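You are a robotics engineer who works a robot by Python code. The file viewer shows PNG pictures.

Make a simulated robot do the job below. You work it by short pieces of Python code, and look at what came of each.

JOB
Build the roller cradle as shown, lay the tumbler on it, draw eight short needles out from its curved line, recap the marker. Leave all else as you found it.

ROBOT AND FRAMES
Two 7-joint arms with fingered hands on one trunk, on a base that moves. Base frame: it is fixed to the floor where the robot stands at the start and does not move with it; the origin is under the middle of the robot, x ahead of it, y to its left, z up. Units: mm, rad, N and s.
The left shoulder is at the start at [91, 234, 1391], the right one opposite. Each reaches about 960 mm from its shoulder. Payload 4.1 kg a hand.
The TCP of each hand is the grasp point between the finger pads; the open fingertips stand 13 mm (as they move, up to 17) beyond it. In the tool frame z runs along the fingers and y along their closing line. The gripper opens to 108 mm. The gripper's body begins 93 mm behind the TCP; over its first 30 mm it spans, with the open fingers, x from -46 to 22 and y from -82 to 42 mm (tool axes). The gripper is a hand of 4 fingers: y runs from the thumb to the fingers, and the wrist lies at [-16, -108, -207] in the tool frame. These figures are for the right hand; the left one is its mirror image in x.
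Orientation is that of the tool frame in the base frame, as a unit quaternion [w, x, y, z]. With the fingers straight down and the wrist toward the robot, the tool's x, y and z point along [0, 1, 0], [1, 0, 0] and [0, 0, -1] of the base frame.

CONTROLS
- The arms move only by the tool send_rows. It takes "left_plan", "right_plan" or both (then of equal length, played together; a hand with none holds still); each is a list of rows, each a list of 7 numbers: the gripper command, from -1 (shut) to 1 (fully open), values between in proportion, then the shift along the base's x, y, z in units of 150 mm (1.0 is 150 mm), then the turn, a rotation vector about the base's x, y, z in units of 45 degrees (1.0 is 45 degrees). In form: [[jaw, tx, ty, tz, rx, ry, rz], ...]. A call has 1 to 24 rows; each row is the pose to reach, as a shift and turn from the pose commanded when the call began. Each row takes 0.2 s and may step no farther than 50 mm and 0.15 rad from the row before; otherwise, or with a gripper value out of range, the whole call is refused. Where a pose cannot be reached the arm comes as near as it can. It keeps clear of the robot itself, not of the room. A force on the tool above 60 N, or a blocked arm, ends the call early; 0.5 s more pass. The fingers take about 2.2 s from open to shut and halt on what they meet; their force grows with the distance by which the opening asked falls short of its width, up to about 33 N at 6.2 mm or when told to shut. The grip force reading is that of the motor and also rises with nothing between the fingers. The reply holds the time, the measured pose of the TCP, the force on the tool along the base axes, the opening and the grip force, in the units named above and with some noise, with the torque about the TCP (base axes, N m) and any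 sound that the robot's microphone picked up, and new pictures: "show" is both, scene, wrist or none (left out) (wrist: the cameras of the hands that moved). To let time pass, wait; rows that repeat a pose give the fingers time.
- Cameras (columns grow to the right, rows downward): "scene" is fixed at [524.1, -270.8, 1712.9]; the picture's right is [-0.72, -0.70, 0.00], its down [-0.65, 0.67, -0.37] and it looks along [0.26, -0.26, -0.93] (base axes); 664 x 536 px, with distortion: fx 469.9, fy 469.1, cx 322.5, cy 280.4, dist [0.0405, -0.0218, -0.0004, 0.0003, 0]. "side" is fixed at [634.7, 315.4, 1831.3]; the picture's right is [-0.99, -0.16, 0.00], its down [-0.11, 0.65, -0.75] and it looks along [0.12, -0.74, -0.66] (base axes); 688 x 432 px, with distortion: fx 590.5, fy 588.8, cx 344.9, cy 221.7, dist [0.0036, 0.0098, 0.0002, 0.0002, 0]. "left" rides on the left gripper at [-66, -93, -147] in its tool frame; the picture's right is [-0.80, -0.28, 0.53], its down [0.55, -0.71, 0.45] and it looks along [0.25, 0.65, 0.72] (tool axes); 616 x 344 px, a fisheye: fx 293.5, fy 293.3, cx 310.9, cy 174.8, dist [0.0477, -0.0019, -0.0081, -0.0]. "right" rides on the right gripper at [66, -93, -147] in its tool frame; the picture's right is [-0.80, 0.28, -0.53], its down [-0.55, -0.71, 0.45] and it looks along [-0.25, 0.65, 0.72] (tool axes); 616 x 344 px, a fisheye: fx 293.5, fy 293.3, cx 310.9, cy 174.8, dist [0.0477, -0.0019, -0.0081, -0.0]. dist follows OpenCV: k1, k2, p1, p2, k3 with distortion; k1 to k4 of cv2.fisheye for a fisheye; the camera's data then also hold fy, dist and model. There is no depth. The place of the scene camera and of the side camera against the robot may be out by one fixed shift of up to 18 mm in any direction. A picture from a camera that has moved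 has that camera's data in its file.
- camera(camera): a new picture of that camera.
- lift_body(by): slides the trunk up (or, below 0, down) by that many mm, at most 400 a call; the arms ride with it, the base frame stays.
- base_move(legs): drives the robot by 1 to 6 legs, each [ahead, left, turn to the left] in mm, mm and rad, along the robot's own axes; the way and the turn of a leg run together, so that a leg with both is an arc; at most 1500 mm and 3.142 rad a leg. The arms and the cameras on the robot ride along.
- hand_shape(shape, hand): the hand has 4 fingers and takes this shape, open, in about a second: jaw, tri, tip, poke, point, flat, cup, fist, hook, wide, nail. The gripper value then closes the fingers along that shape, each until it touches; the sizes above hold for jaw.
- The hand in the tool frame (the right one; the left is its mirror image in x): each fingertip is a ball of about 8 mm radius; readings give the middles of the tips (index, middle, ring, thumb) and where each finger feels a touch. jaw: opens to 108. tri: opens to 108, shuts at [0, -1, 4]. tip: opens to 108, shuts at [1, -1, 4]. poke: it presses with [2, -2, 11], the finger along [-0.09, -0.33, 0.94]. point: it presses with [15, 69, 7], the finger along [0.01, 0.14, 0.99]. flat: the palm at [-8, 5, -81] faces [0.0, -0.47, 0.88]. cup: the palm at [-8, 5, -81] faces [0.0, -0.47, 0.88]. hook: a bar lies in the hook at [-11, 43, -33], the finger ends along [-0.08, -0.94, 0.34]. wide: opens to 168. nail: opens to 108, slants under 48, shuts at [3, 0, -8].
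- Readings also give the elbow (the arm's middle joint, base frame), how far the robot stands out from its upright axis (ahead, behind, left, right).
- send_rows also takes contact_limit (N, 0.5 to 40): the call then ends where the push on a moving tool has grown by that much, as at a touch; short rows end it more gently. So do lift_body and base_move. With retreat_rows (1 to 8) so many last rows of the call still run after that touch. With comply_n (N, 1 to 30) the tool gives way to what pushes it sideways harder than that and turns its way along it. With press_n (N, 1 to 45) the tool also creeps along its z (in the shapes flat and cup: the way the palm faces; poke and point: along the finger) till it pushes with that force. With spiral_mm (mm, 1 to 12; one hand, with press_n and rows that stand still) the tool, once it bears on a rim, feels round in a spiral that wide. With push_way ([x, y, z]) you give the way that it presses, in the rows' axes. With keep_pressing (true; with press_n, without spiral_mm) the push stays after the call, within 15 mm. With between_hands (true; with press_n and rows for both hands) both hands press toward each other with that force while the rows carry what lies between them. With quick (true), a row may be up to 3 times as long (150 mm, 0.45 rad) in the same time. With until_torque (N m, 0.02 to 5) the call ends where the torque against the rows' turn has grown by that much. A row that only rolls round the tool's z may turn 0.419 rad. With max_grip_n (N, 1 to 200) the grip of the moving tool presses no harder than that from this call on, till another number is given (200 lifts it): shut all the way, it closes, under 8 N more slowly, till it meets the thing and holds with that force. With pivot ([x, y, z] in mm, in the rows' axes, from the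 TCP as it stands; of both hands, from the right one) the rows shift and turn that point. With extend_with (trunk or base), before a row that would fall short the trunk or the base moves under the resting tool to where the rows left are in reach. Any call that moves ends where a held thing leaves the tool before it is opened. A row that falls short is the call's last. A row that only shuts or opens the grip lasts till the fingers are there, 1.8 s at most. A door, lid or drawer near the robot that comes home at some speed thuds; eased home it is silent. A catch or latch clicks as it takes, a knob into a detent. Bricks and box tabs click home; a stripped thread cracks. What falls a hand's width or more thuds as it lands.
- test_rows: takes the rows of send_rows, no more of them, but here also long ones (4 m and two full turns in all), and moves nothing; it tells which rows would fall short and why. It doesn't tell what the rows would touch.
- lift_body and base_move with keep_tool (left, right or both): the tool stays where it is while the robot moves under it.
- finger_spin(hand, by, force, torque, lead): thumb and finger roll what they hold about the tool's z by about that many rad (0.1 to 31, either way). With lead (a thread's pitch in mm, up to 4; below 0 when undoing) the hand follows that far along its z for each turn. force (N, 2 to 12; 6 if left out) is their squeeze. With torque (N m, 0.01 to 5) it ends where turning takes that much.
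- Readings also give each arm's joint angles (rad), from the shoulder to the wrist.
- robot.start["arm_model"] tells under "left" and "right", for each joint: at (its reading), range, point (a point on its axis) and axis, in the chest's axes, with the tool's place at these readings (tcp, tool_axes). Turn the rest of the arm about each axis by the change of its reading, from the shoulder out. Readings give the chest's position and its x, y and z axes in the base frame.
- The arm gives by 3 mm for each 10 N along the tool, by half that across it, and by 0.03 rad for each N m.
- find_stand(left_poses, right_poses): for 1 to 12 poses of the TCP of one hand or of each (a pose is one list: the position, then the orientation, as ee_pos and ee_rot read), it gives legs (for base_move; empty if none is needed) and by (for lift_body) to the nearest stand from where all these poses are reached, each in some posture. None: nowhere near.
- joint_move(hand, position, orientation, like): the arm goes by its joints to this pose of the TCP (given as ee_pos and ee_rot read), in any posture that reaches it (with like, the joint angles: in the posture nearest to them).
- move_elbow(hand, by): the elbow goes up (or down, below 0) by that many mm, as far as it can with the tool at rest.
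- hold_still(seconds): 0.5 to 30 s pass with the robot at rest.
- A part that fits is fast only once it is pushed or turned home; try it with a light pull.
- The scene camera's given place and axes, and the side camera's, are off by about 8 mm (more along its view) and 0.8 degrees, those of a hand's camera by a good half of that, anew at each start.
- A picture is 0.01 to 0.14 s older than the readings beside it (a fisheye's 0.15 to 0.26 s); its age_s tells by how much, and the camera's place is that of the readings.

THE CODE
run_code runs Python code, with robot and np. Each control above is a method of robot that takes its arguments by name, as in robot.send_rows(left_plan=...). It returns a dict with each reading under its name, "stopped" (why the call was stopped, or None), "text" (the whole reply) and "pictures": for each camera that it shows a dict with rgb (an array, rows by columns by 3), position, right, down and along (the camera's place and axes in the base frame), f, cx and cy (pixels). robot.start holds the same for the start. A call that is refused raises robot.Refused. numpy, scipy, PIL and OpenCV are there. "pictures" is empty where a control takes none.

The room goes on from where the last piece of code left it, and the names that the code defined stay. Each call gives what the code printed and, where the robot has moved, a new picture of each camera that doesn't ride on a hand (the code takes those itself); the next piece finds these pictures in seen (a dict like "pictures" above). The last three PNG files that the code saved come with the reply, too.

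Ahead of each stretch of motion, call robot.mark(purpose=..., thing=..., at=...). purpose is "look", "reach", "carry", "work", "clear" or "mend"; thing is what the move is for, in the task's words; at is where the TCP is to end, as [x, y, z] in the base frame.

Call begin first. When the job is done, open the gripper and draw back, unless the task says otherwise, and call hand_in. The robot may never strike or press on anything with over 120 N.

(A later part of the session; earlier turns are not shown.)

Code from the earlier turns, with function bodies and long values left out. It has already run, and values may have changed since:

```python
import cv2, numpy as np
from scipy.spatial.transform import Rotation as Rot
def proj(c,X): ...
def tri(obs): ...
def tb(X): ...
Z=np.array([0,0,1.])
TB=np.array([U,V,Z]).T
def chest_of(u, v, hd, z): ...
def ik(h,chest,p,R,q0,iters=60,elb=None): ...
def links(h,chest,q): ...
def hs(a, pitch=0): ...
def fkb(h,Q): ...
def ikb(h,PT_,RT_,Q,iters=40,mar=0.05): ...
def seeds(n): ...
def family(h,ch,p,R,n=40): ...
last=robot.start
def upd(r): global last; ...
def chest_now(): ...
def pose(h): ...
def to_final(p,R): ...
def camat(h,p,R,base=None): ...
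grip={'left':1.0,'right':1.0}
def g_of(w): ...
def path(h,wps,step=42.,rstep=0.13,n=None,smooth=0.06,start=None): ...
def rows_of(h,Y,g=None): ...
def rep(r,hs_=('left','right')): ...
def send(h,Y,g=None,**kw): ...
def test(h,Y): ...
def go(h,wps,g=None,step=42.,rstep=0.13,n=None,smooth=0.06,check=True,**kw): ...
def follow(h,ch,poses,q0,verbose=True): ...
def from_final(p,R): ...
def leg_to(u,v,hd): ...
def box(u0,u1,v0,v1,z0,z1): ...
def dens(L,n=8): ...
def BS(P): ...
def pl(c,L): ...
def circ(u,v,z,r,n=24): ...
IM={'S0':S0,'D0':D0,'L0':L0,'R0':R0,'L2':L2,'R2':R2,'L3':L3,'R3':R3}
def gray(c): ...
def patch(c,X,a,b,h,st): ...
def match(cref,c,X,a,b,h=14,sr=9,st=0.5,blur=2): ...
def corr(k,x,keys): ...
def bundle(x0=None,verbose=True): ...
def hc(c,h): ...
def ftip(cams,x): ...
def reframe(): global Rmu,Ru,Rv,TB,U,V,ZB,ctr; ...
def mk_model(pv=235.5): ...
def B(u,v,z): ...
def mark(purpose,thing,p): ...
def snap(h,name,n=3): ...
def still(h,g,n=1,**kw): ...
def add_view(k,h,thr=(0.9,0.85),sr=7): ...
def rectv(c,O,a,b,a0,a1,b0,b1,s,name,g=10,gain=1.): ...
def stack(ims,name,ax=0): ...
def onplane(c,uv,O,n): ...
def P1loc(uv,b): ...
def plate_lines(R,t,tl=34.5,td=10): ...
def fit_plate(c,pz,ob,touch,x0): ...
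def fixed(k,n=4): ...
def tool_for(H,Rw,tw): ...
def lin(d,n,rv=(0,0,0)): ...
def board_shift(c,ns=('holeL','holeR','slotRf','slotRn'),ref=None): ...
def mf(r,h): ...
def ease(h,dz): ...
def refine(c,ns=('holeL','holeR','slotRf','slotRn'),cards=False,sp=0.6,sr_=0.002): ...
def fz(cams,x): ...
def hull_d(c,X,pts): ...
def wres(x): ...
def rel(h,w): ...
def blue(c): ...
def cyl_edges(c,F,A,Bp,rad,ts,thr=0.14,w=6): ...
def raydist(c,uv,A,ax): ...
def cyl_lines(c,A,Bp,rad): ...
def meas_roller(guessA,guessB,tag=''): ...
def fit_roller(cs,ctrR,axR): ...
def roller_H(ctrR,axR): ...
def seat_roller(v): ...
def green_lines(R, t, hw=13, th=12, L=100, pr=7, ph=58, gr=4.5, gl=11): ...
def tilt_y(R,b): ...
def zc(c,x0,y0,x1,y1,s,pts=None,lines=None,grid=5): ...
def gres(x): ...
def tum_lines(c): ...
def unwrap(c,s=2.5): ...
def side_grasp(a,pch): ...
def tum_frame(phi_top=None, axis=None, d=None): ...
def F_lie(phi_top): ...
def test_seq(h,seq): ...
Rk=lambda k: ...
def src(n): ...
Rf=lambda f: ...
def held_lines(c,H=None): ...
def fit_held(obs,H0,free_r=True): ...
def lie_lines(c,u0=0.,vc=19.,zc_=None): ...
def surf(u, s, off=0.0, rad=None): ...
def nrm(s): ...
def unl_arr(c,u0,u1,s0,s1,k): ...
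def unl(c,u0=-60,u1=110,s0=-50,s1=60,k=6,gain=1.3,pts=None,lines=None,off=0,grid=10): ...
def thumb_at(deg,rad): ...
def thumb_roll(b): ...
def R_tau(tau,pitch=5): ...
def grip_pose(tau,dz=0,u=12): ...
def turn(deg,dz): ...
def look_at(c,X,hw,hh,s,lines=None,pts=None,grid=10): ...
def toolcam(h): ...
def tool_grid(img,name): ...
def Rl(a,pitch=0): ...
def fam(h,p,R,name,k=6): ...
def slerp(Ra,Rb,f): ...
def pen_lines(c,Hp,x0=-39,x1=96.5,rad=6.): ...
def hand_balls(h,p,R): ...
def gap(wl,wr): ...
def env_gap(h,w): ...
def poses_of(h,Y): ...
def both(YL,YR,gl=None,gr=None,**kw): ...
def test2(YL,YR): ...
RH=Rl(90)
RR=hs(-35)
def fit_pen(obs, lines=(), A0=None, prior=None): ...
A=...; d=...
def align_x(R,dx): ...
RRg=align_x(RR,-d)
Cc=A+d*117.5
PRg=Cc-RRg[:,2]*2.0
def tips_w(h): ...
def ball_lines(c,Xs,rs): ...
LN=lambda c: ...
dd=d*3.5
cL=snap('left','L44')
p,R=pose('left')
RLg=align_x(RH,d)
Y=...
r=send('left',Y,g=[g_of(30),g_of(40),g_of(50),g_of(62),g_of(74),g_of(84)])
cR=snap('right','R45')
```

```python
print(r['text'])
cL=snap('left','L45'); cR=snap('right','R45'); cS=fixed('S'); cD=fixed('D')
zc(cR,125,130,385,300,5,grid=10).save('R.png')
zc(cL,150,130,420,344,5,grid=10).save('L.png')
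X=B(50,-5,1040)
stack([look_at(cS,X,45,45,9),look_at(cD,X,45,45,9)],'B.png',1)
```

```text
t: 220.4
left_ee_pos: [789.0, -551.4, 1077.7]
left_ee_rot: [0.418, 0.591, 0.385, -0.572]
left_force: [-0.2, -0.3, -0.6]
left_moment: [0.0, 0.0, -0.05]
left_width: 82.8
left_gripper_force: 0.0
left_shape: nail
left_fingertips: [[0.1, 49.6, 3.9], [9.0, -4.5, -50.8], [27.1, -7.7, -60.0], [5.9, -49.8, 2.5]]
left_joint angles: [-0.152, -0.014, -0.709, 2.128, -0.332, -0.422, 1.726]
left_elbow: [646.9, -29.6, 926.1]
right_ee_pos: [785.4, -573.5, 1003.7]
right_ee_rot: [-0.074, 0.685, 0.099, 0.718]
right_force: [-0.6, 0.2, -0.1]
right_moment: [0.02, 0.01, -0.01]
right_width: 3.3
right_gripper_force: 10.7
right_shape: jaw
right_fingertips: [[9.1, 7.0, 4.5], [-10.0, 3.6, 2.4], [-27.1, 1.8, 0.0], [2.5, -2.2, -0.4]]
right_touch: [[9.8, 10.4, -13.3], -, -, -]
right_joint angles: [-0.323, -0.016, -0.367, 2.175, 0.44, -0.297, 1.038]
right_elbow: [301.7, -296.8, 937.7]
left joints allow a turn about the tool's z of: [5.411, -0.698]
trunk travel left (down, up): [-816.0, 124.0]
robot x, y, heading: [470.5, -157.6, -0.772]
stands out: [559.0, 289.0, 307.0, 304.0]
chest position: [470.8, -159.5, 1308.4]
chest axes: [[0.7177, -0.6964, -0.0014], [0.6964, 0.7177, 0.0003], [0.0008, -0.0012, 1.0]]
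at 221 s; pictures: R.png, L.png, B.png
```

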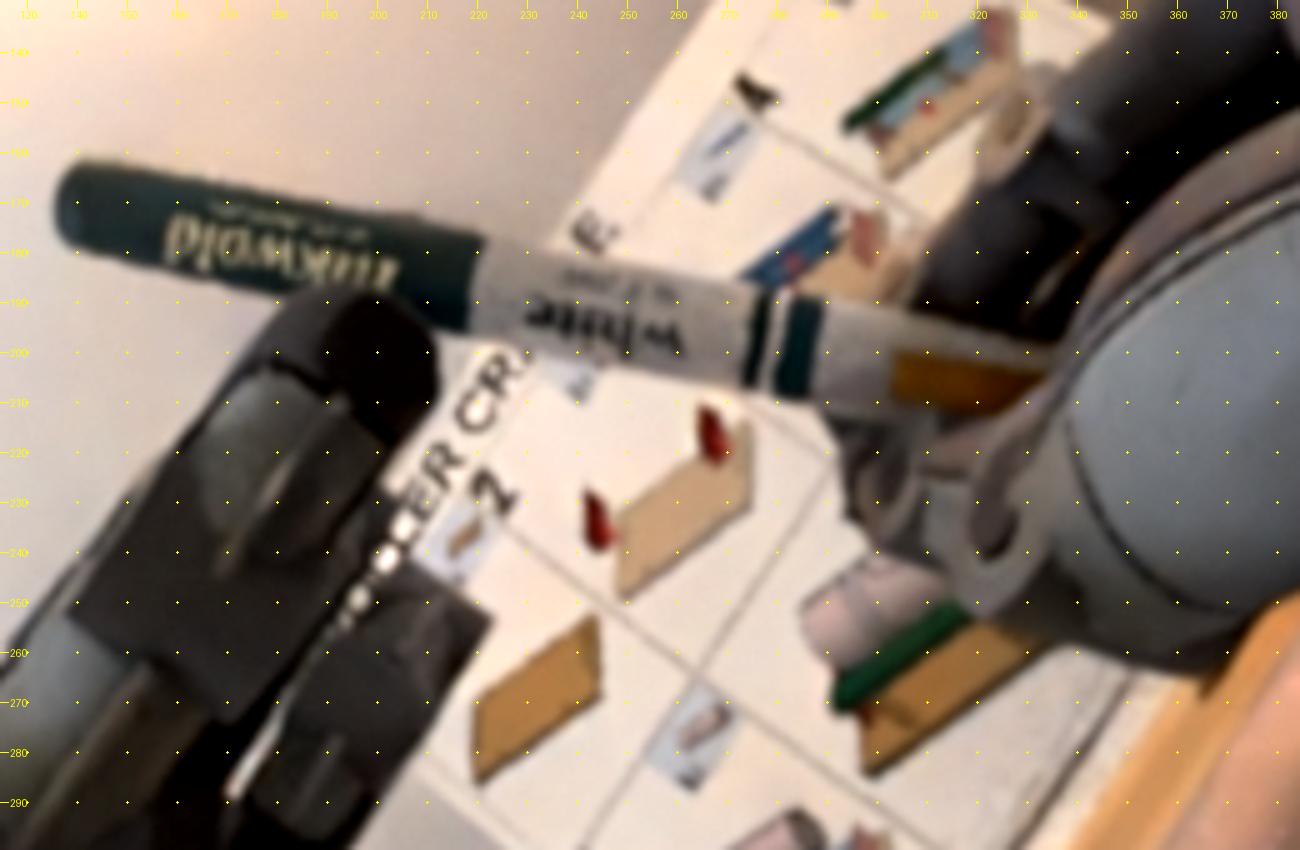

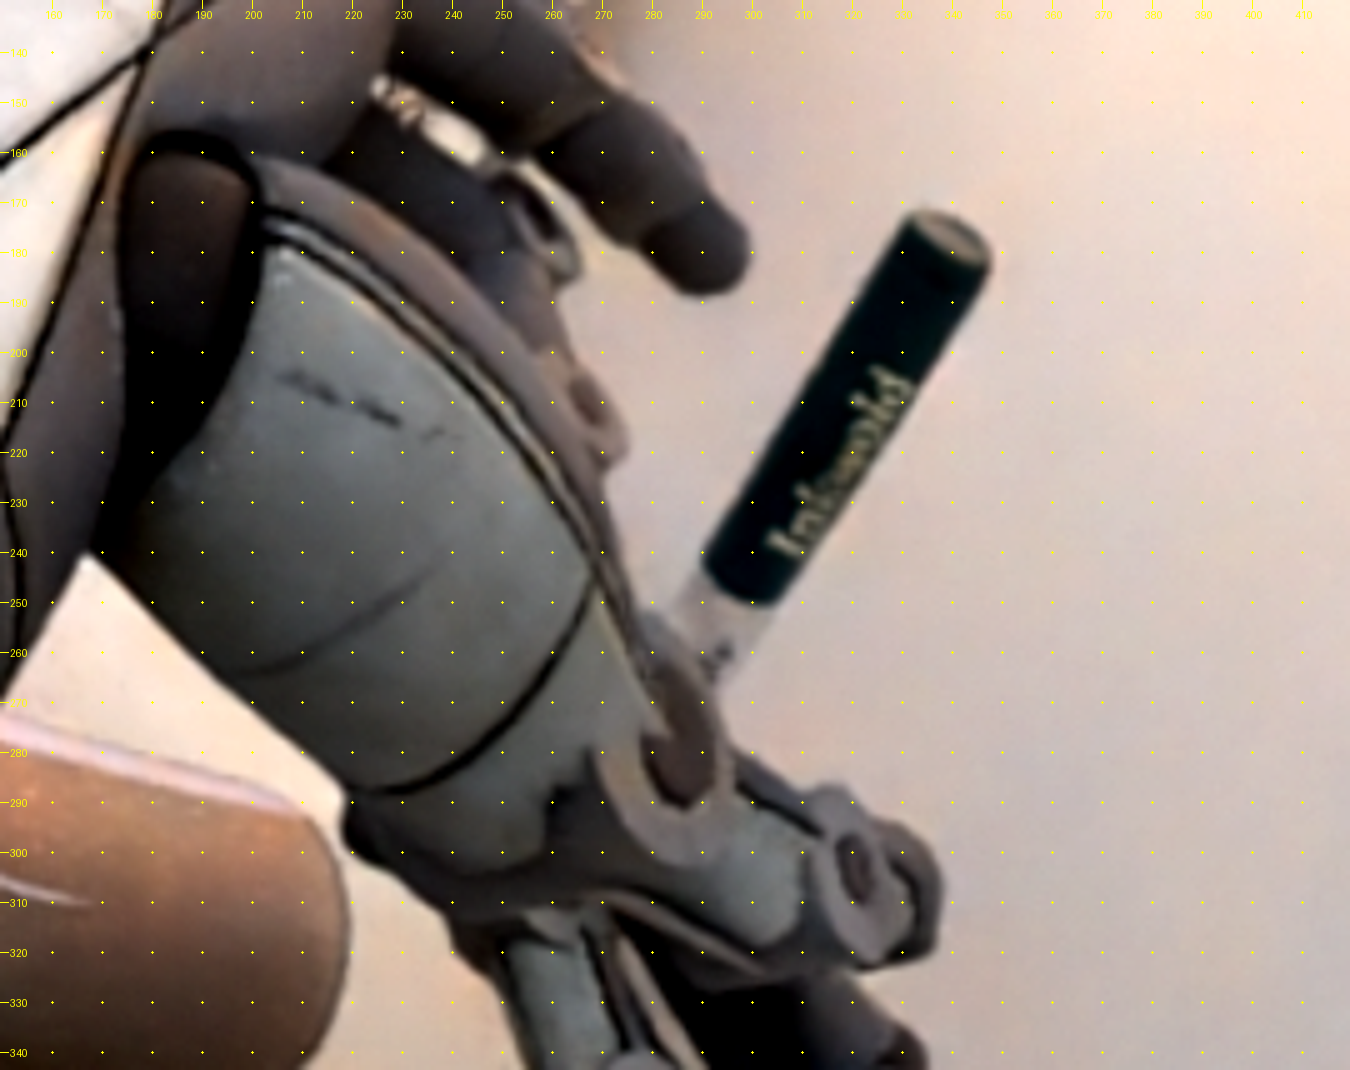

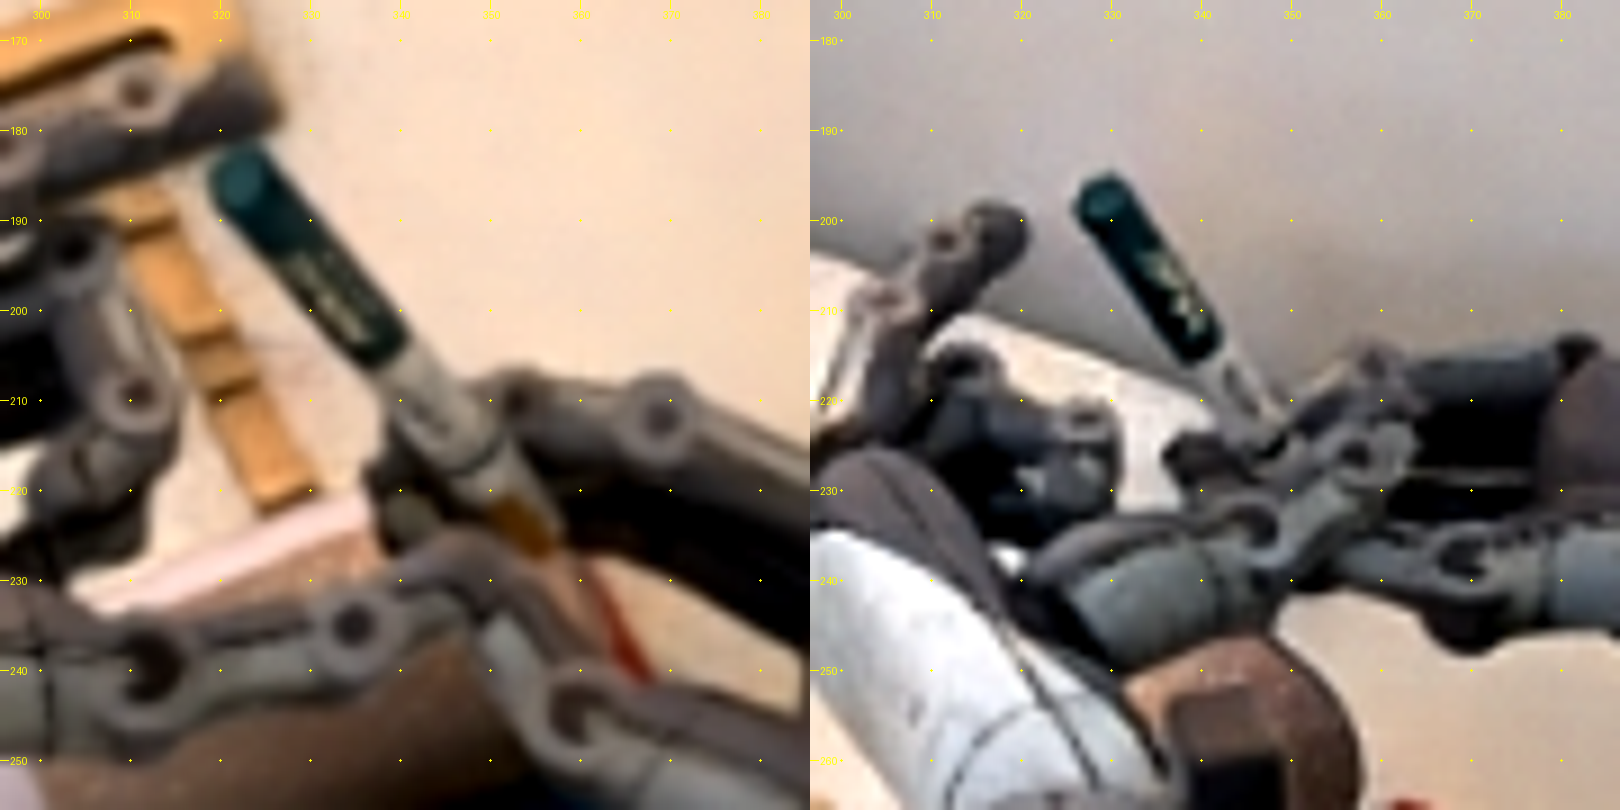

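```python
cR2=refine(cR,ns=(),cards=True,sp=1.5,sr_=0.005); cL2=refine(cL,ns=(),cards=True,sp=1.5,sr_=0.005)
for cl,cr in ((cL,cR),(cL2,cR2)):
    A2,d2=fit_pen([(cr,(139.5,170.8),0,.7),(cl,(339,177.8),0,.7),(cS,(322.5,185),0,.7),(cD,(329,198),0,.7),
      (cr,(219.7,186.3),58,.7),(cl,(297.3,244.8),58,.7),(cS,(337.5,203.2),58,.9),(cD,(339.5,213.3),58,.9),(cr,(284,199),98.5,.7),(cS,(347.7,215.5),98.5,1.)],[(cr,(310,203.7),.5)],(20,20,1100))
    for s in (0,50,98.5,135.5): print(s,tb(A2+d2*s).round(1),end=' ')
    print(); pr,Rr=pose('right')
    for s in (0,98.5,110,135.5): print(s,(Rr.T@(A2+d2*s-pr)).round(1),end=' ')
    print(); p,R=pose('left')
    for s in (0,50,98.5): print(s,(R.T@(A2+d2*s-p)).round(1),end=' ')
    print()
```

```text
refine 30 [ 0.055   0.7546  1.6365 -0.0044  0.0044  0.0012]
refine 30 [ 0.4316  0.0659 -2.1122  0.0028 -0.0035 -0.0006]
fit [  21.674    4.612 1118.03     0.448   -0.17 ] res [ 0.3  2.7  3.4 -4.8  1.1  2.4  1.9 -1.   3.5  3.2  4.  -2.1  1.4  1.   1.4 -0.6  2.9  1.1  0.8 -0.6 -0.1]
0 [  21.7    4.6 1118. ] 50 [  41.9   -3.1 1072.9] 98.5 [  61.5  -10.5 1029.2] 135.5 [ 76.4 -16.2 995.8] 
0 [114.  -18.9  31.1] 98.5 [25.8  1.5 -7.8] 110 [ 15.5   3.8 -12.4] 135.5 [ -7.3   9.1 -22.4] 
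0 [-39.7  14.7 -12.2] 50 [5.1 4.6 7.8] 98.5 [48.4 -5.2 27.2] 
fit [  21.96     5.524 1117.015    0.437   -0.181] res [-1.   0.4  0.9 -3.5  1.   2.1  1.5 -0.7  2.3  1.9  2.4 -1.6  1.1  1.2  1.2 -0.   2.2  0.7  0.4 -0.1 -0.1]
0 [  22.     5.5 1117. ] 50 [  41.7   -2.6 1071.8] 98.5 [  60.8  -10.6 1028. ] 135.5 [ 75.4 -16.6 994.5] 
0 [112.9 -18.2  31.6] 98.5 [24.6  0.9 -7.6] 110 [ 14.3   3.1 -12.1] 135.5 [ -8.6   8.1 -22.3] 
0 [-38.6  15.6 -11.9] 50 [6.2 5.  7.6] 98.5 [49.7 -5.3 26.5]
at 221 s; pictures: none, as the robot has not moved
```

```python
A2=B(21.8,5.0,1117.5); d2=TB@np.array([0.442,-0.176,-1]); d2/=np.linalg.norm(d2)
p,R=pose('left'); R2=align_x(R,d2); P2=A2+d2*45-R2@np.array([0,0.6,-7.2]); print(tb(P2),(TB.T@R2).round(2))
# clearance of the curled left fingers from the right fingertips
LP=[P2+R2@np.array(q,float) for q in [(27,35,-24),(27,10,-28),(10,35,-22),(27,-6,-60),(40,20,-70),(8,-40,-30)]]
print([np.round(np.min(np.linalg.norm(tips_w('right')-X,axis=1))) for X in LP], np.round(env_gap('left',(P2,R2))))
mark('mend','marker',P2)
Y=path('left',[(P2,R2)],n=7)
for w in poses_of('left',Y): print((w[1].T@(A2+d2*45-w[0])).round(1),end=' ')
if test('left',Y):
    r=send('left',Y,g=np.linspace(grip['left'],g_of(36),8)[1:]); print(r['left_fingertips'], r.get('right_touch'))
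    cL=snap('left','L46'); cR=snap('right','R46')
    LN2=lambda c: ball_lines(c,tips_w('left')[[0,3]],[8,9.5])+cyl_lines(c,A2,A2+d2*135.5,6)[:2]
    zc(cR,125,130,385,300,5,lines=LN2(cR),grid=10).save('R.png'); zc(cL,180,130,420,320,5,lines=LN2(cL),grid=10).save('L.png')
```

```text
[  46.32977261   -2.57696343 1079.84259859] [[ 0.4   0.04  0.92]
 [-0.16  0.99  0.02]
 [-0.9  -0.15  0.4 ]]
[np.float64(42.0), np.float64(40.0), np.float64(58.0), np.float64(59.0), np.float64(58.0), np.float64(80.0)] [ 67.  71. 142. 237.]
[1.4 5.3 4.7] [1.6 4.5 2.5] [1.7 3.6 0.3] [ 1.5  2.8 -1.9] [ 1.   1.9 -4.1] [ 0.4  1.  -6.3] [-0.   0.6 -7.2] test: left hand would fall short: row 7 (row 7: the arm would meet the robot's body; short by 1.0 mm and 0.052 rad; another posture of the arm reaches the last pose; with extend_with the robot looks for a place from which the rows are in reach)
at 221 s; pictures: scene, side
```

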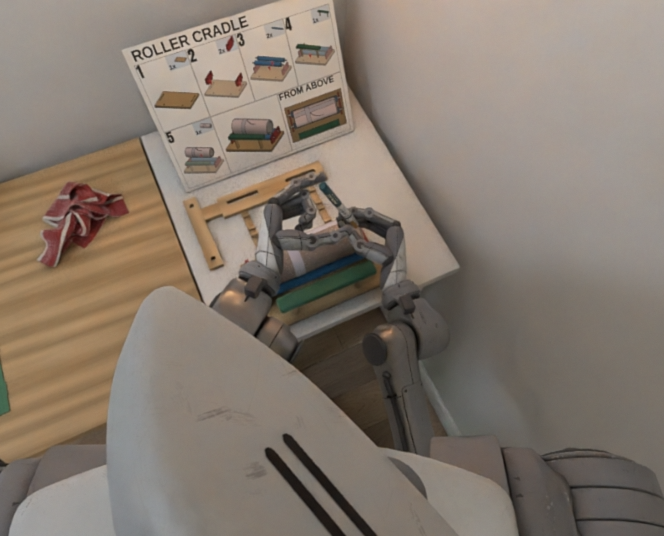

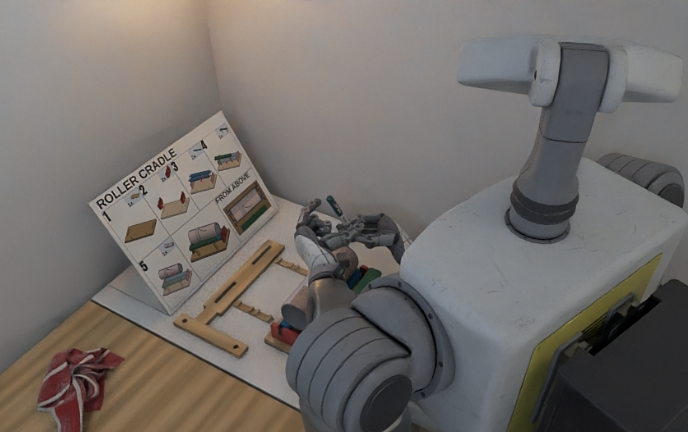

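```python
for deg in (8,15,-8):
    R3=Rot.from_rotvec(d2*np.radians(deg)).as_matrix()@R2; P3=A2+d2*45-R3@np.array([0,0.6,-7.2])
    print(deg,(TB.T@R3[:,2]).round(2),end=' '); test('left',path('left',[(P3,R3)],n=7))
```

```text
8 [ 0.9  -0.11  0.42] test: every row is in reach
15 [ 0.87 -0.23  0.43] test: every row is in reach
-8 [0.91 0.16 0.38] test: left hand would fall short: row 6, 7 (row 6: the arm would meet the robot's body; short by 3.0 mm and 0.087 rad; another posture of the arm reaches the last pose; with extend_with the robot looks for a place from which the rows are in reach)
at 221 s; pictures: scene, side
```

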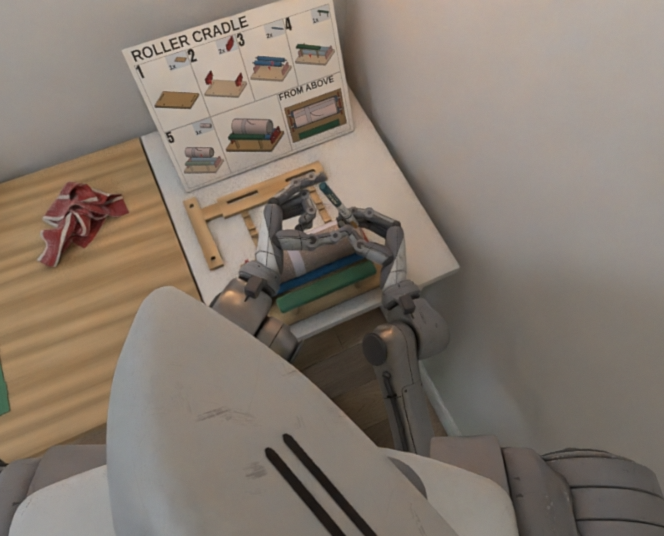

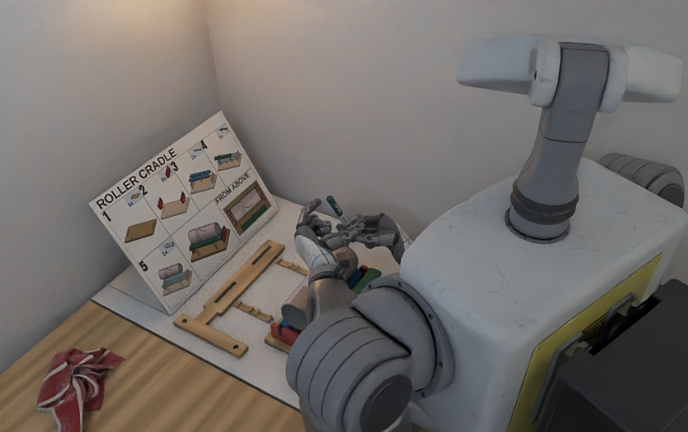

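```python
R3=Rot.from_rotvec(d2*np.radians(11)).as_matrix()@R2; P3=A2+d2*45-R3@np.array([0,0.6,-7.2]); print(np.round(env_gap('left',(P3,R3))))
mark('mend','marker',P3)
Y=path('left',[(P3,R3)],n=8)
if test('left',Y):
    r=send('left',Y,g=np.linspace(grip['left'],g_of(34),9)[1:]); print(r['left_fingertips'], r.get('right_touch'))
    cL=snap('left','L46'); cR=snap('right','R46'); cS=fixed('S')
    LN2=lambda c: ball_lines(c,tips_w('left')[[0,3]],[8,9.5])+cyl_lines(c,A2,A2+d2*135.5,6)[:2]
    zc(cR,125,110,385,300,5,lines=LN2(cR),grid=10).save('R.png'); zc(cL,180,130,420,320,5,lines=LN2(cL),grid=10).save('L.png')
    look_at(cS,B(45,0,1070),40,40,11,lines=LN2(cS)).save('B.png')
    p,R=pose('left'); print((R.T@(A2+d2*45-p)).round(1))
```

```text
[ 57.  59. 129. 231.]
test: every row is in reach
t 222.9 stopped: None
  left tcp [  45.    -3.1 1078.9] y [ 0.22   0.973 -0.073] z [ 0.889 -0.169  0.426] F [ 0.4 -0.2  0. ] M [-0.01  0.01  0.02] w 37.0 gf 2.6 el [-414. -292.  925.] q [-0.07, 0.05, -0.69, 1.94, 0.02, 0.02, 1.88]
   ["left joints allow a turn about the tool's z of: [6.283, -3.316]"]
[[-0.2, 25.2, -7.3], [9.0, -4.5, -50.8], [26.8, -6.9, -58.9], [1.3, -29.6, -8.9]] None
[-0.4 -0.1 -5.6]
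at 223 s; pictures: scene, side, R.png, L.png, B.png
```

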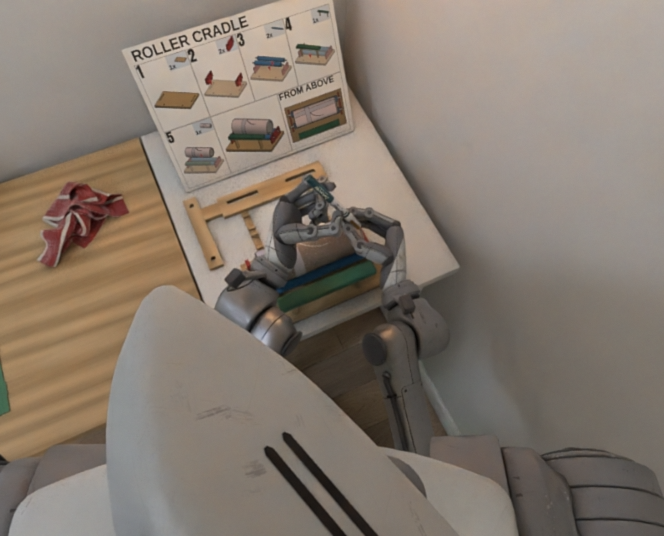

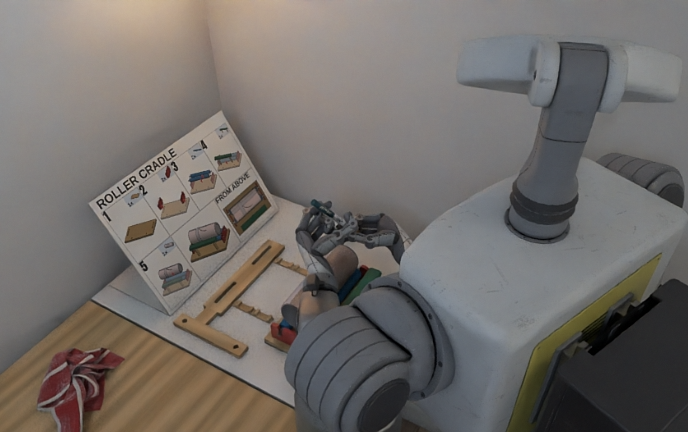

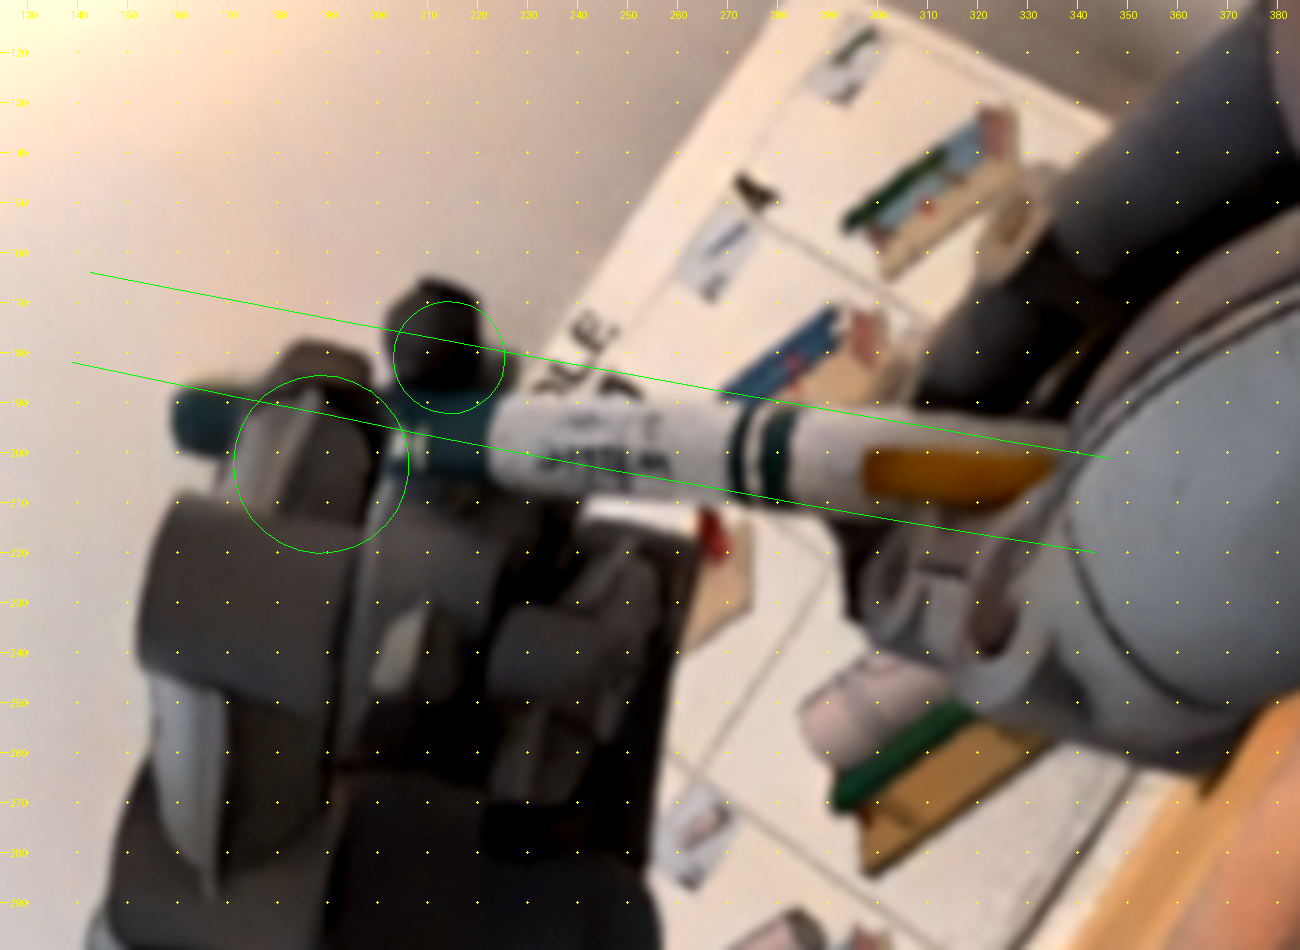

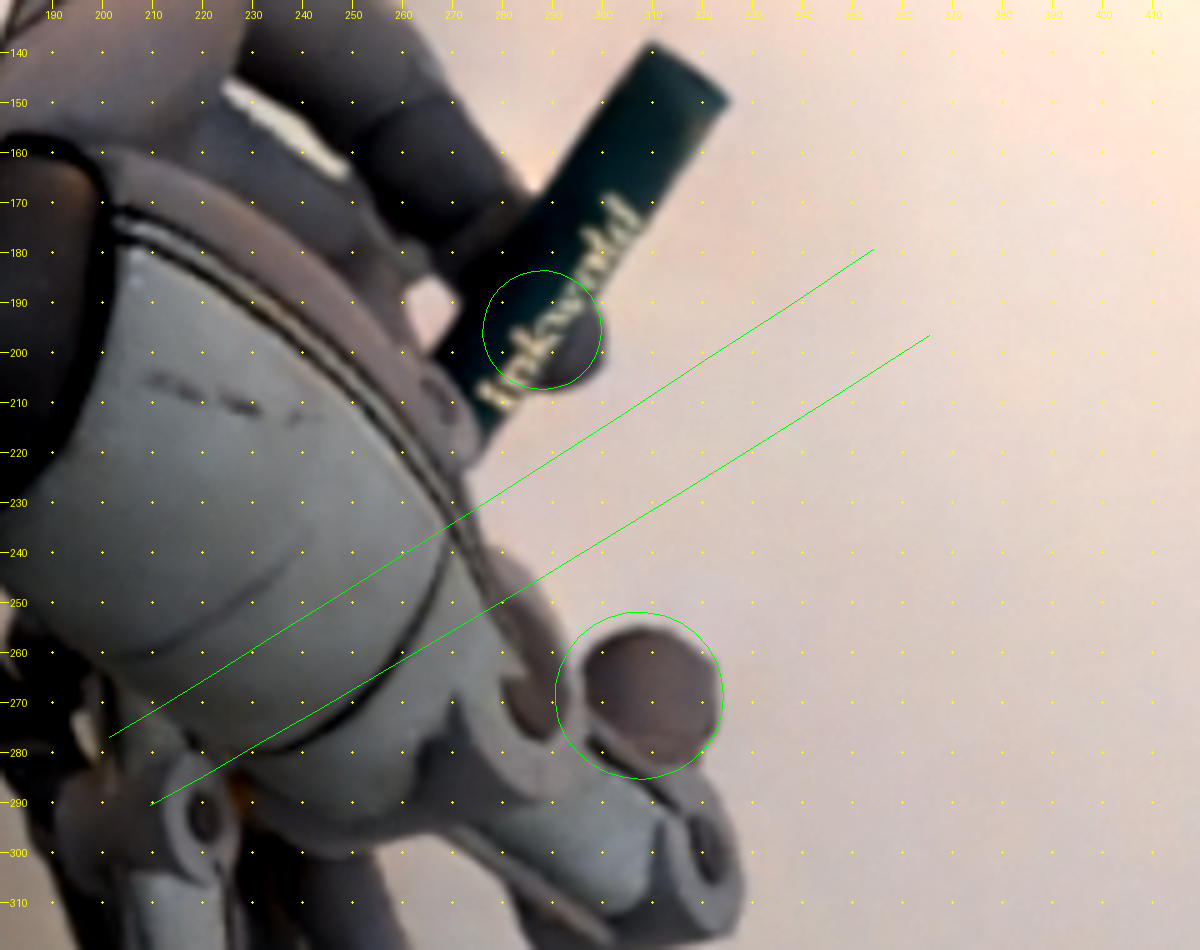

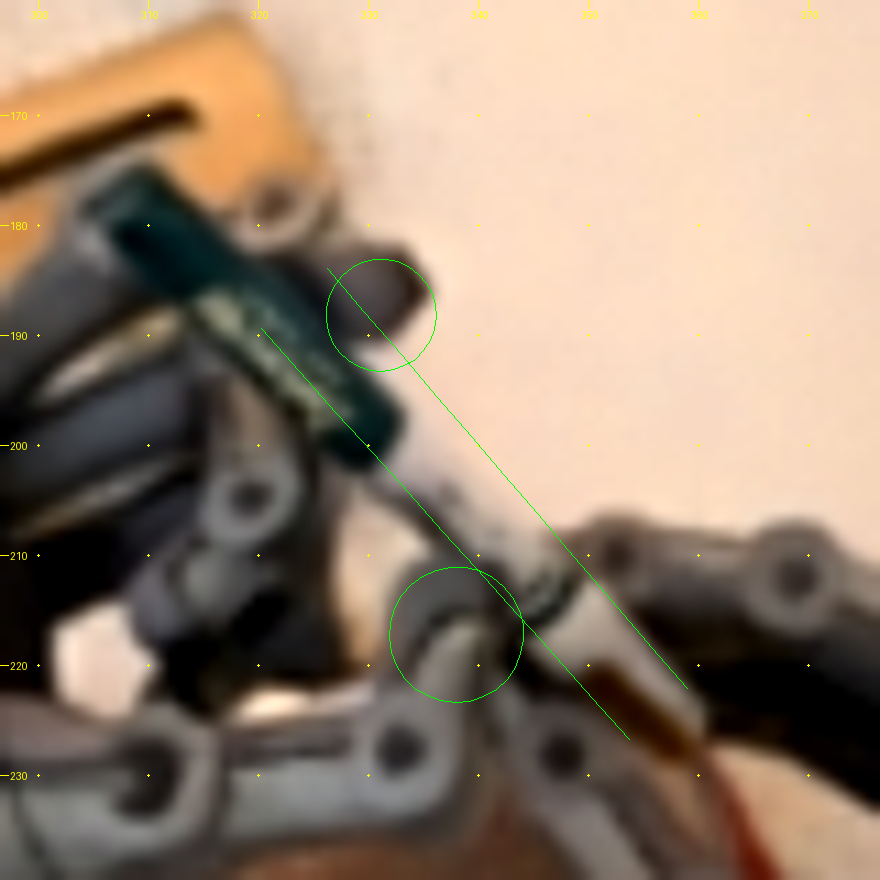

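```python
cL=snap('left','L47'); cR=snap('right','R47'); cS=fixed('S'); cD=fixed('D')
print(np.abs(IM['R47']['rgb'].astype(float)-IM['R46']['rgb']).max(), np.abs(IM['L47']['rgb'].astype(float)-IM['L46']['rgb'])[130:220,260:330].mean())
print(r['text'][:900])
cR2=refine(cR,ns=(),cards=True,sp=1.5,sr_=0.005); cL2=refine(cL,ns=(),cards=True,sp=1.5,sr_=0.005)
look_at(cD,B(45,0,1060),40,35,12,grid=10).save('B.png'); zc(cL,230,120,350,240,8,grid=10).save('L.png')
```

```text
7.0 1.2424867724867725
t: 222.9
left_ee_pos: [789.7, -563.3, 1078.9]
left_ee_rot: [-0.382, -0.457, -0.28, 0.753]
left_force: [-0.3, -0.3, 0.0]
left_moment: [0.01, 0.01, 0.02]
left_width: 37.0
left_gripper_force: 2.6
left_shape: nail
left_fingertips: [[-0.2, 25.2, -7.3], [9.0, -4.5, -50.8], [26.8, -6.9, -58.9], [1.3, -29.6, -8.9]]
left_joint angles: [-0.068, 0.054, -0.693, 1.939, 0.023, 0.021, 1.88]
left_elbow: [682.8, -31.1, 924.9]
right_ee_pos: [785.5, -573.4, 1003.7]
right_ee_rot: [-0.074, 0.685, 0.099, 0.718]
right_force: [-0.2, 0.3, -0.5]
right_moment: [-0.02, 0.0, -0.02]
right_width: 2.9
right_gripper_force: 0.0
right_shape: jaw
right_fingertips: [[9.1, 7.0, 4.5], [-10.0, 3.6, 2.4], [-27.3, 3.3, 0.3], [2.2, -1.0, -0.3]]
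right_joint angles: [-0.323, -0.016, -0.367, 2.175, 0.44, -0.295, 1.038]
right_elbow: [300.1, -297.8, 937.3]
left joints allow a turn about the tool's z of: [6.283, -3.316]
trunk travel le
refine 18 [ 0.2996  0.4277  1.9379 -0.005   0.0042  0.001 ]
refine 26 [ 0.3397 -3.1972 -2.5175  0.002  -0.001   0.0012]
at 223 s; pictures: B.png, L.png
```

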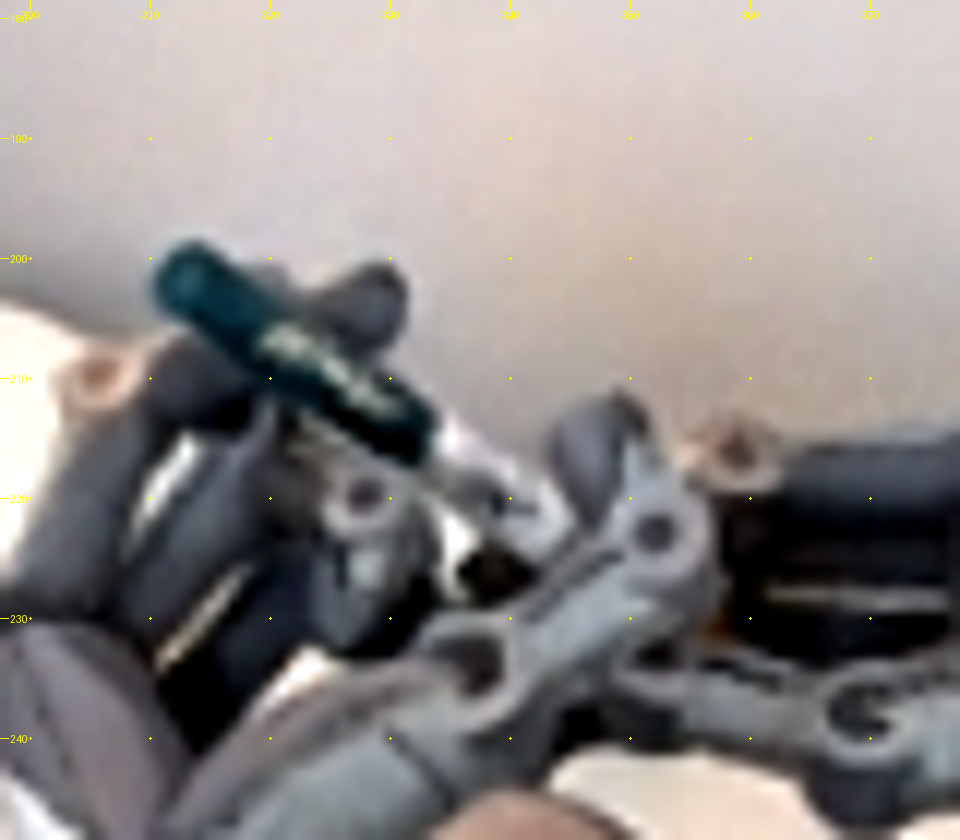

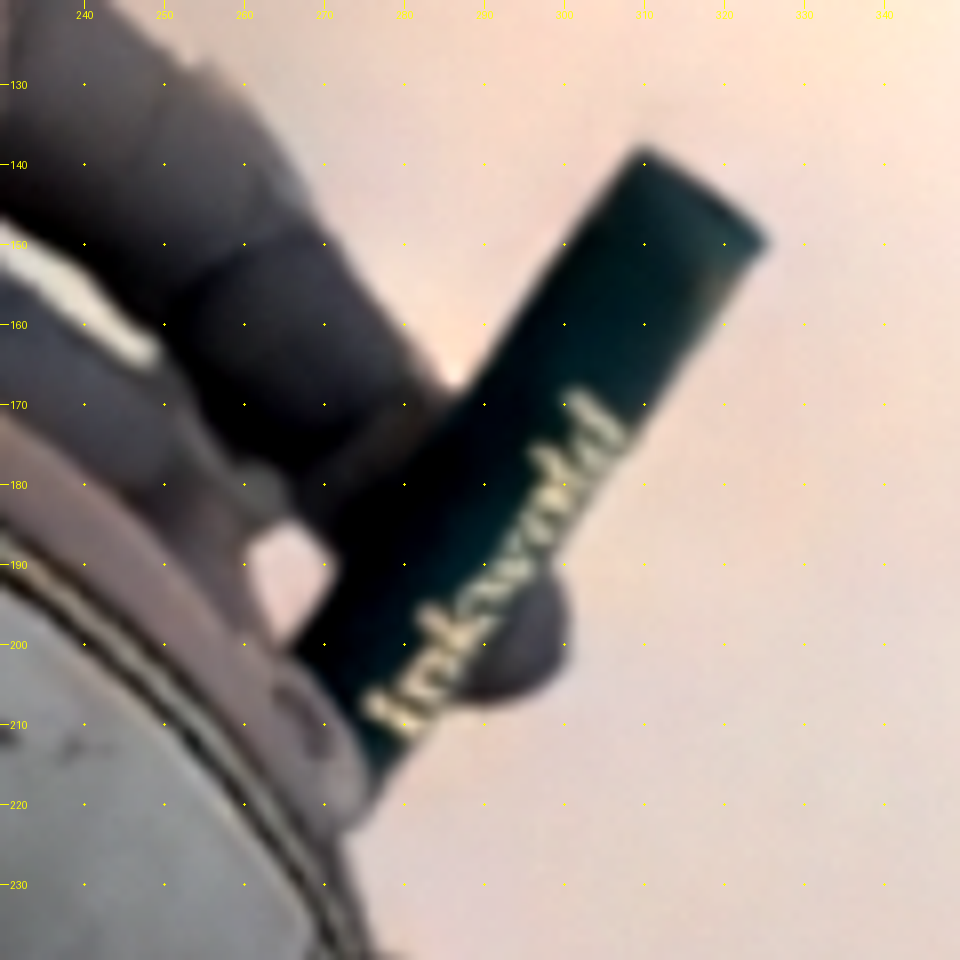

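```python
for cl,cr in ((cL,cR),(cL2,cR2)):
    A3,d3=fit_pen([(cr,(162,194),0,1.),(cl,(317.5,144),0,.7),(cS,(307.5,177.3),0,.7),(cD,(313,201.3),0,.7),
      (cr,(225,198),58,.9),(cS,(330.7,199.5),58,.9),(cD,(332.5,214.5),58,.9),(cr,(280.5,201.5),98.5,.9),(cS,(346.5,214),98.5,1.)],[(cr,(310,202.5),.5),(cl,(298.5,171),.4),(cl,(271.5,208.5),.4)],(5,20,1100))
    for s in (0,50,98.5,135.5): print(s,tb(A3+d3*s).round(1),end=' ')
    print(); pr,Rr=pose('right')
    for s in (0,68,98.5,110,135.5): print(s,(Rr.T@(A3+d3*s-pr)).round(1),end=' ')
    print(); p,R=pose('left')
    for s in (0,20,30,40,50,68,98.5): print(s,(R.T@(A3+d3*s-p)).round(1),end=' ')
    print(); print(TB.T@d3, R.T@d3)
LN3=lambda c: ball_lines(c,tips_w('left'),[8,8,8,8.5])+ball_lines(c,tips_w('right'),[8,8,8,8.5])+cyl_lines(c,A3,A3+d3*135.5,6)
stack([look_at(cS,B(40,0,1060),42,42,10,lines=LN3(cS)),look_at(cD,B(40,0,1060),42,42,10,lines=LN3(cD))],'B.png',1)
zc(cR2,125,140,385,290,5,lines=LN3(cR2),grid=10).save('R.png')
```

```text
fit [  11.235   37.259 1102.197    0.663   -0.628] res [ 1.4  1.4  2.8 -5.1  1.2  1.3  0.2  0.   2.5  1.3  1.2  0.7  0.6 -0.1  3.5  0.3  0.4  0.2 -0.4  0.2  2.5]
0 [  11.2   37.3 1102.2] 50 [  35.7   14.1 1065.3] 98.5 [  59.5   -8.4 1029.5] 135.5 [  77.6  -25.6 1002.2] 
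0 [96.4 -9.4 63. ] 68 [47.8 -2.1 16. ] 98.5 [26.   1.1 -5.1] 110 [ 17.8   2.4 -13. ] 135.5 [ -0.5   5.1 -30.6] 
0 [-40.9  30.1 -26.9] 20 [-22.2  24.3 -22.9] 30 [-12.9  21.4 -20.9] 40 [ -3.5  18.5 -18.9] 50 [  5.9  15.6 -16.9] 68 [ 22.7  10.4 -13.3] 98.5 [51.3  1.6 -7.2] 
[ 0.48981814 -0.46360766 -0.73834011] [ 0.93604183 -0.28980184  0.19960105]
fit [  10.907   39.552 1101.824    0.651   -0.614] res [-0.5  0.2 -0.1 -0.6  0.1 -0.  -1.3 -0.2  0.6  0.4  0.  -0.3 -0.8 -0.1  1.3 -0.  -0.8 -0.7 -0.4 -0.   1.6]
0 [  10.9   39.6 1101.8] 50 [  35.2   16.7 1064.6] 98.5 [  58.7   -5.5 1028.4] 135.5 [  76.6  -22.4 1000.8] 
0 [95.9 -8.4 65. ] 68 [46.8 -1.1 18.6] 98.5 [24.8  2.1 -2.3] 110 [ 16.5   3.3 -10.1] 135.5 [ -2.    6.  -27.6] 
0 [-41.1  32.3 -27.7] 20 [-22.3  26.6 -23.9] 30 [-12.9  23.8 -22. ] 40 [ -3.5  20.9 -20.1] 50 [  5.9  18.1 -18.2] 68 [ 22.8  13.  -14.7] 98.5 [51.4  4.3 -8.9] 
[ 0.48499712 -0.45743801 -0.74533768] [ 0.93944168 -0.28435204  0.19129362]
at 223 s; pictures: B.png, R.png
```

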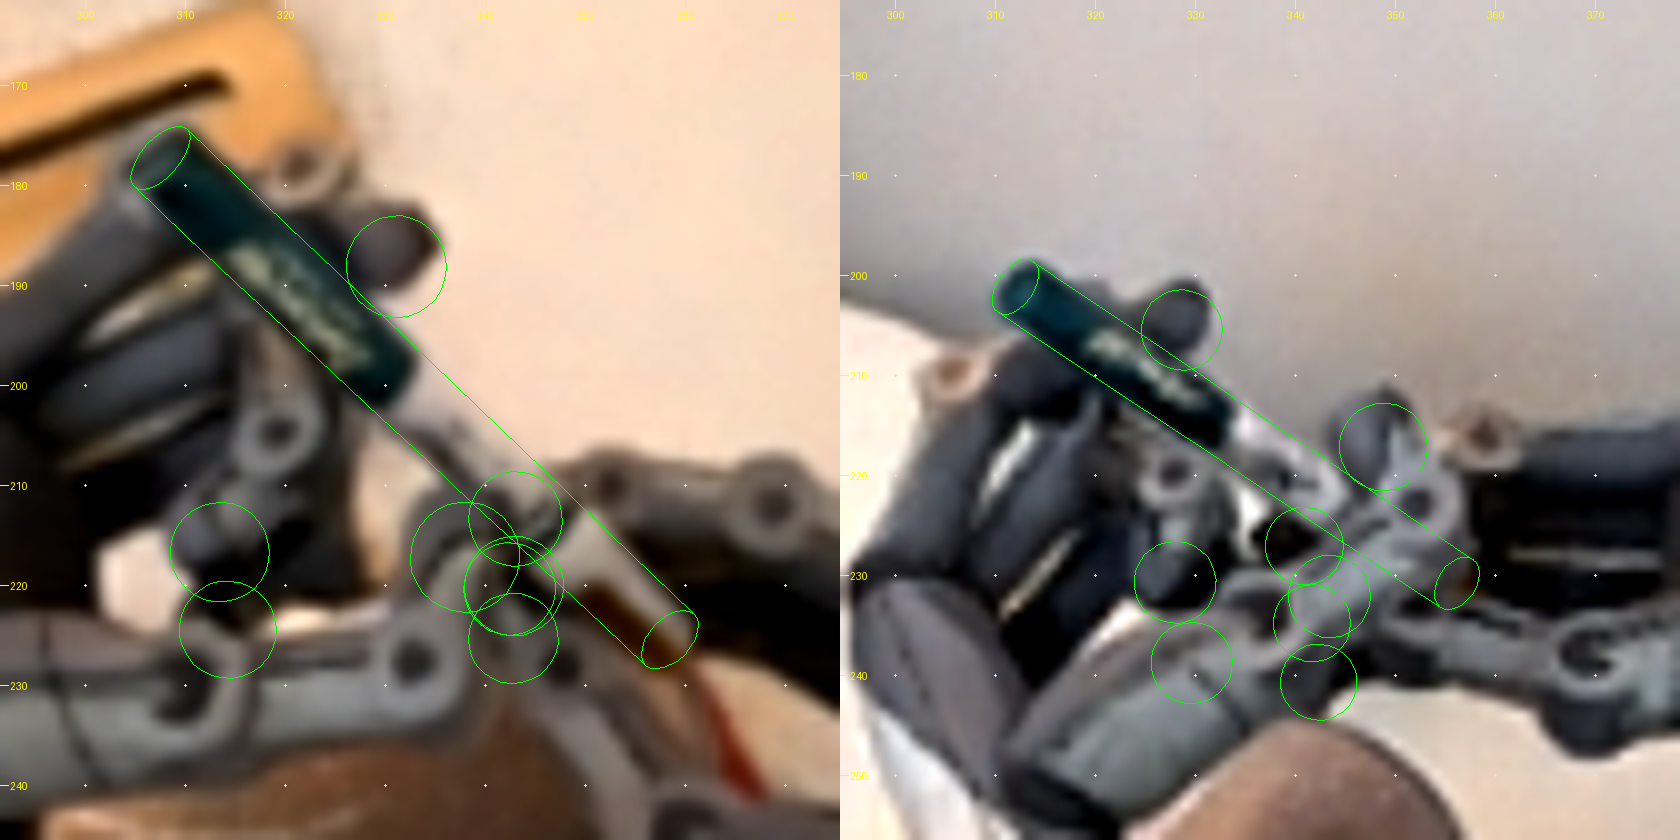

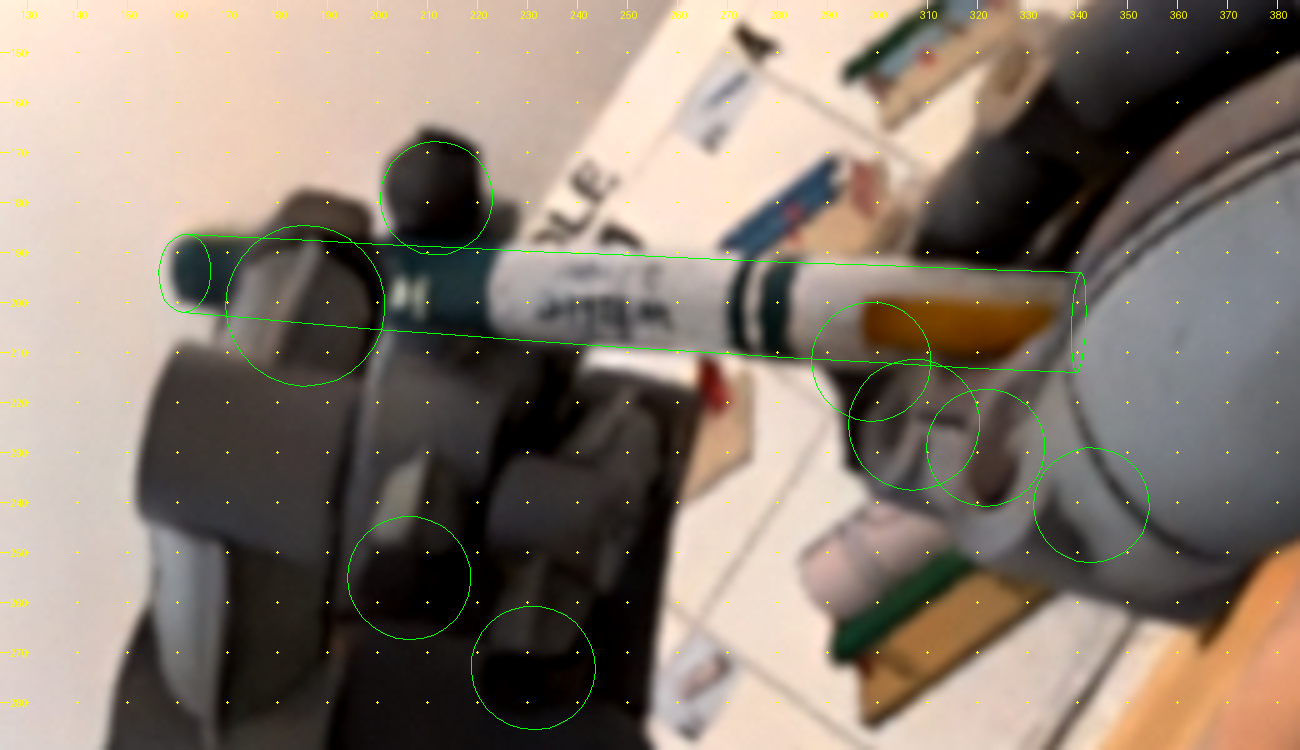

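```python
p,R=pose('left')
for name,o in {'midDIP':[(cS,(319,204.7)),(cD,(327.7,219.7)),(cL2,(266.5,210))],'idxDIP':[(cS,(321.3,178.5)),(cD,(319,201.5))],'idxtip':[(cS,(330.5,186.3)),(cD,(327.7,204)),(cL2,(290,197)),(cR2,(211,177))],
 'thumbtip':[(cS,(337.3,215.5)),(cD,(347.3,216)),(cL2,(309.5,269))],'thumbIP':[(cS,(332.7,227.7)),(cD,(352,222.7))],'midtip':[(cS,(313,215)),(cD,(326.5,228.5))]}.items():
    X,e=tri(o); print(name,(R.T@(X-p)).round(1),e)
print('g in left',(R.T@-Z).round(2))
look_at(cS,B(30,10,1065),26,26,20,grid=5).save('A.png'); look_at(cD,B(30,10,1065),26,22,20,grid=5).save('B.png')
zc(cR2,150,160,280,280,9,grid=10).save('R.png')
```

```text
midDIP [  1.1   6.4 -33.8] [array([0.3, 0.2]), array([0. , 0.1]), array([ 0.3, -1.1])]
idxDIP [-16.5  38.  -14.2] [array([0. , 0.1]), array([-0.1, -0.1])]
idxtip [-2.  27.8 -6.5] [array([ 0.3, -0.2]), array([-0. ,  0.2]), array([-0.1, -0.2]), array([-0.4, -0. ])]
thumbtip [ -1.  -27.5  -8.8] [array([-0.1, -0.1]), array([0.4, 0.1]), array([-0. , -0.9])]
thumbIP [ -8.1 -49.5 -18.5] [array([0. , 0.1]), array([-0.1, -0. ])]
midtip [  4.5  -2.9 -49.6] [array([-0.3, -0.6]), array([0.4, 0.3])]
g in left [ 0.9   0.07 -0.43]
at 223 s; pictures: A.png, B.png, R.png
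```

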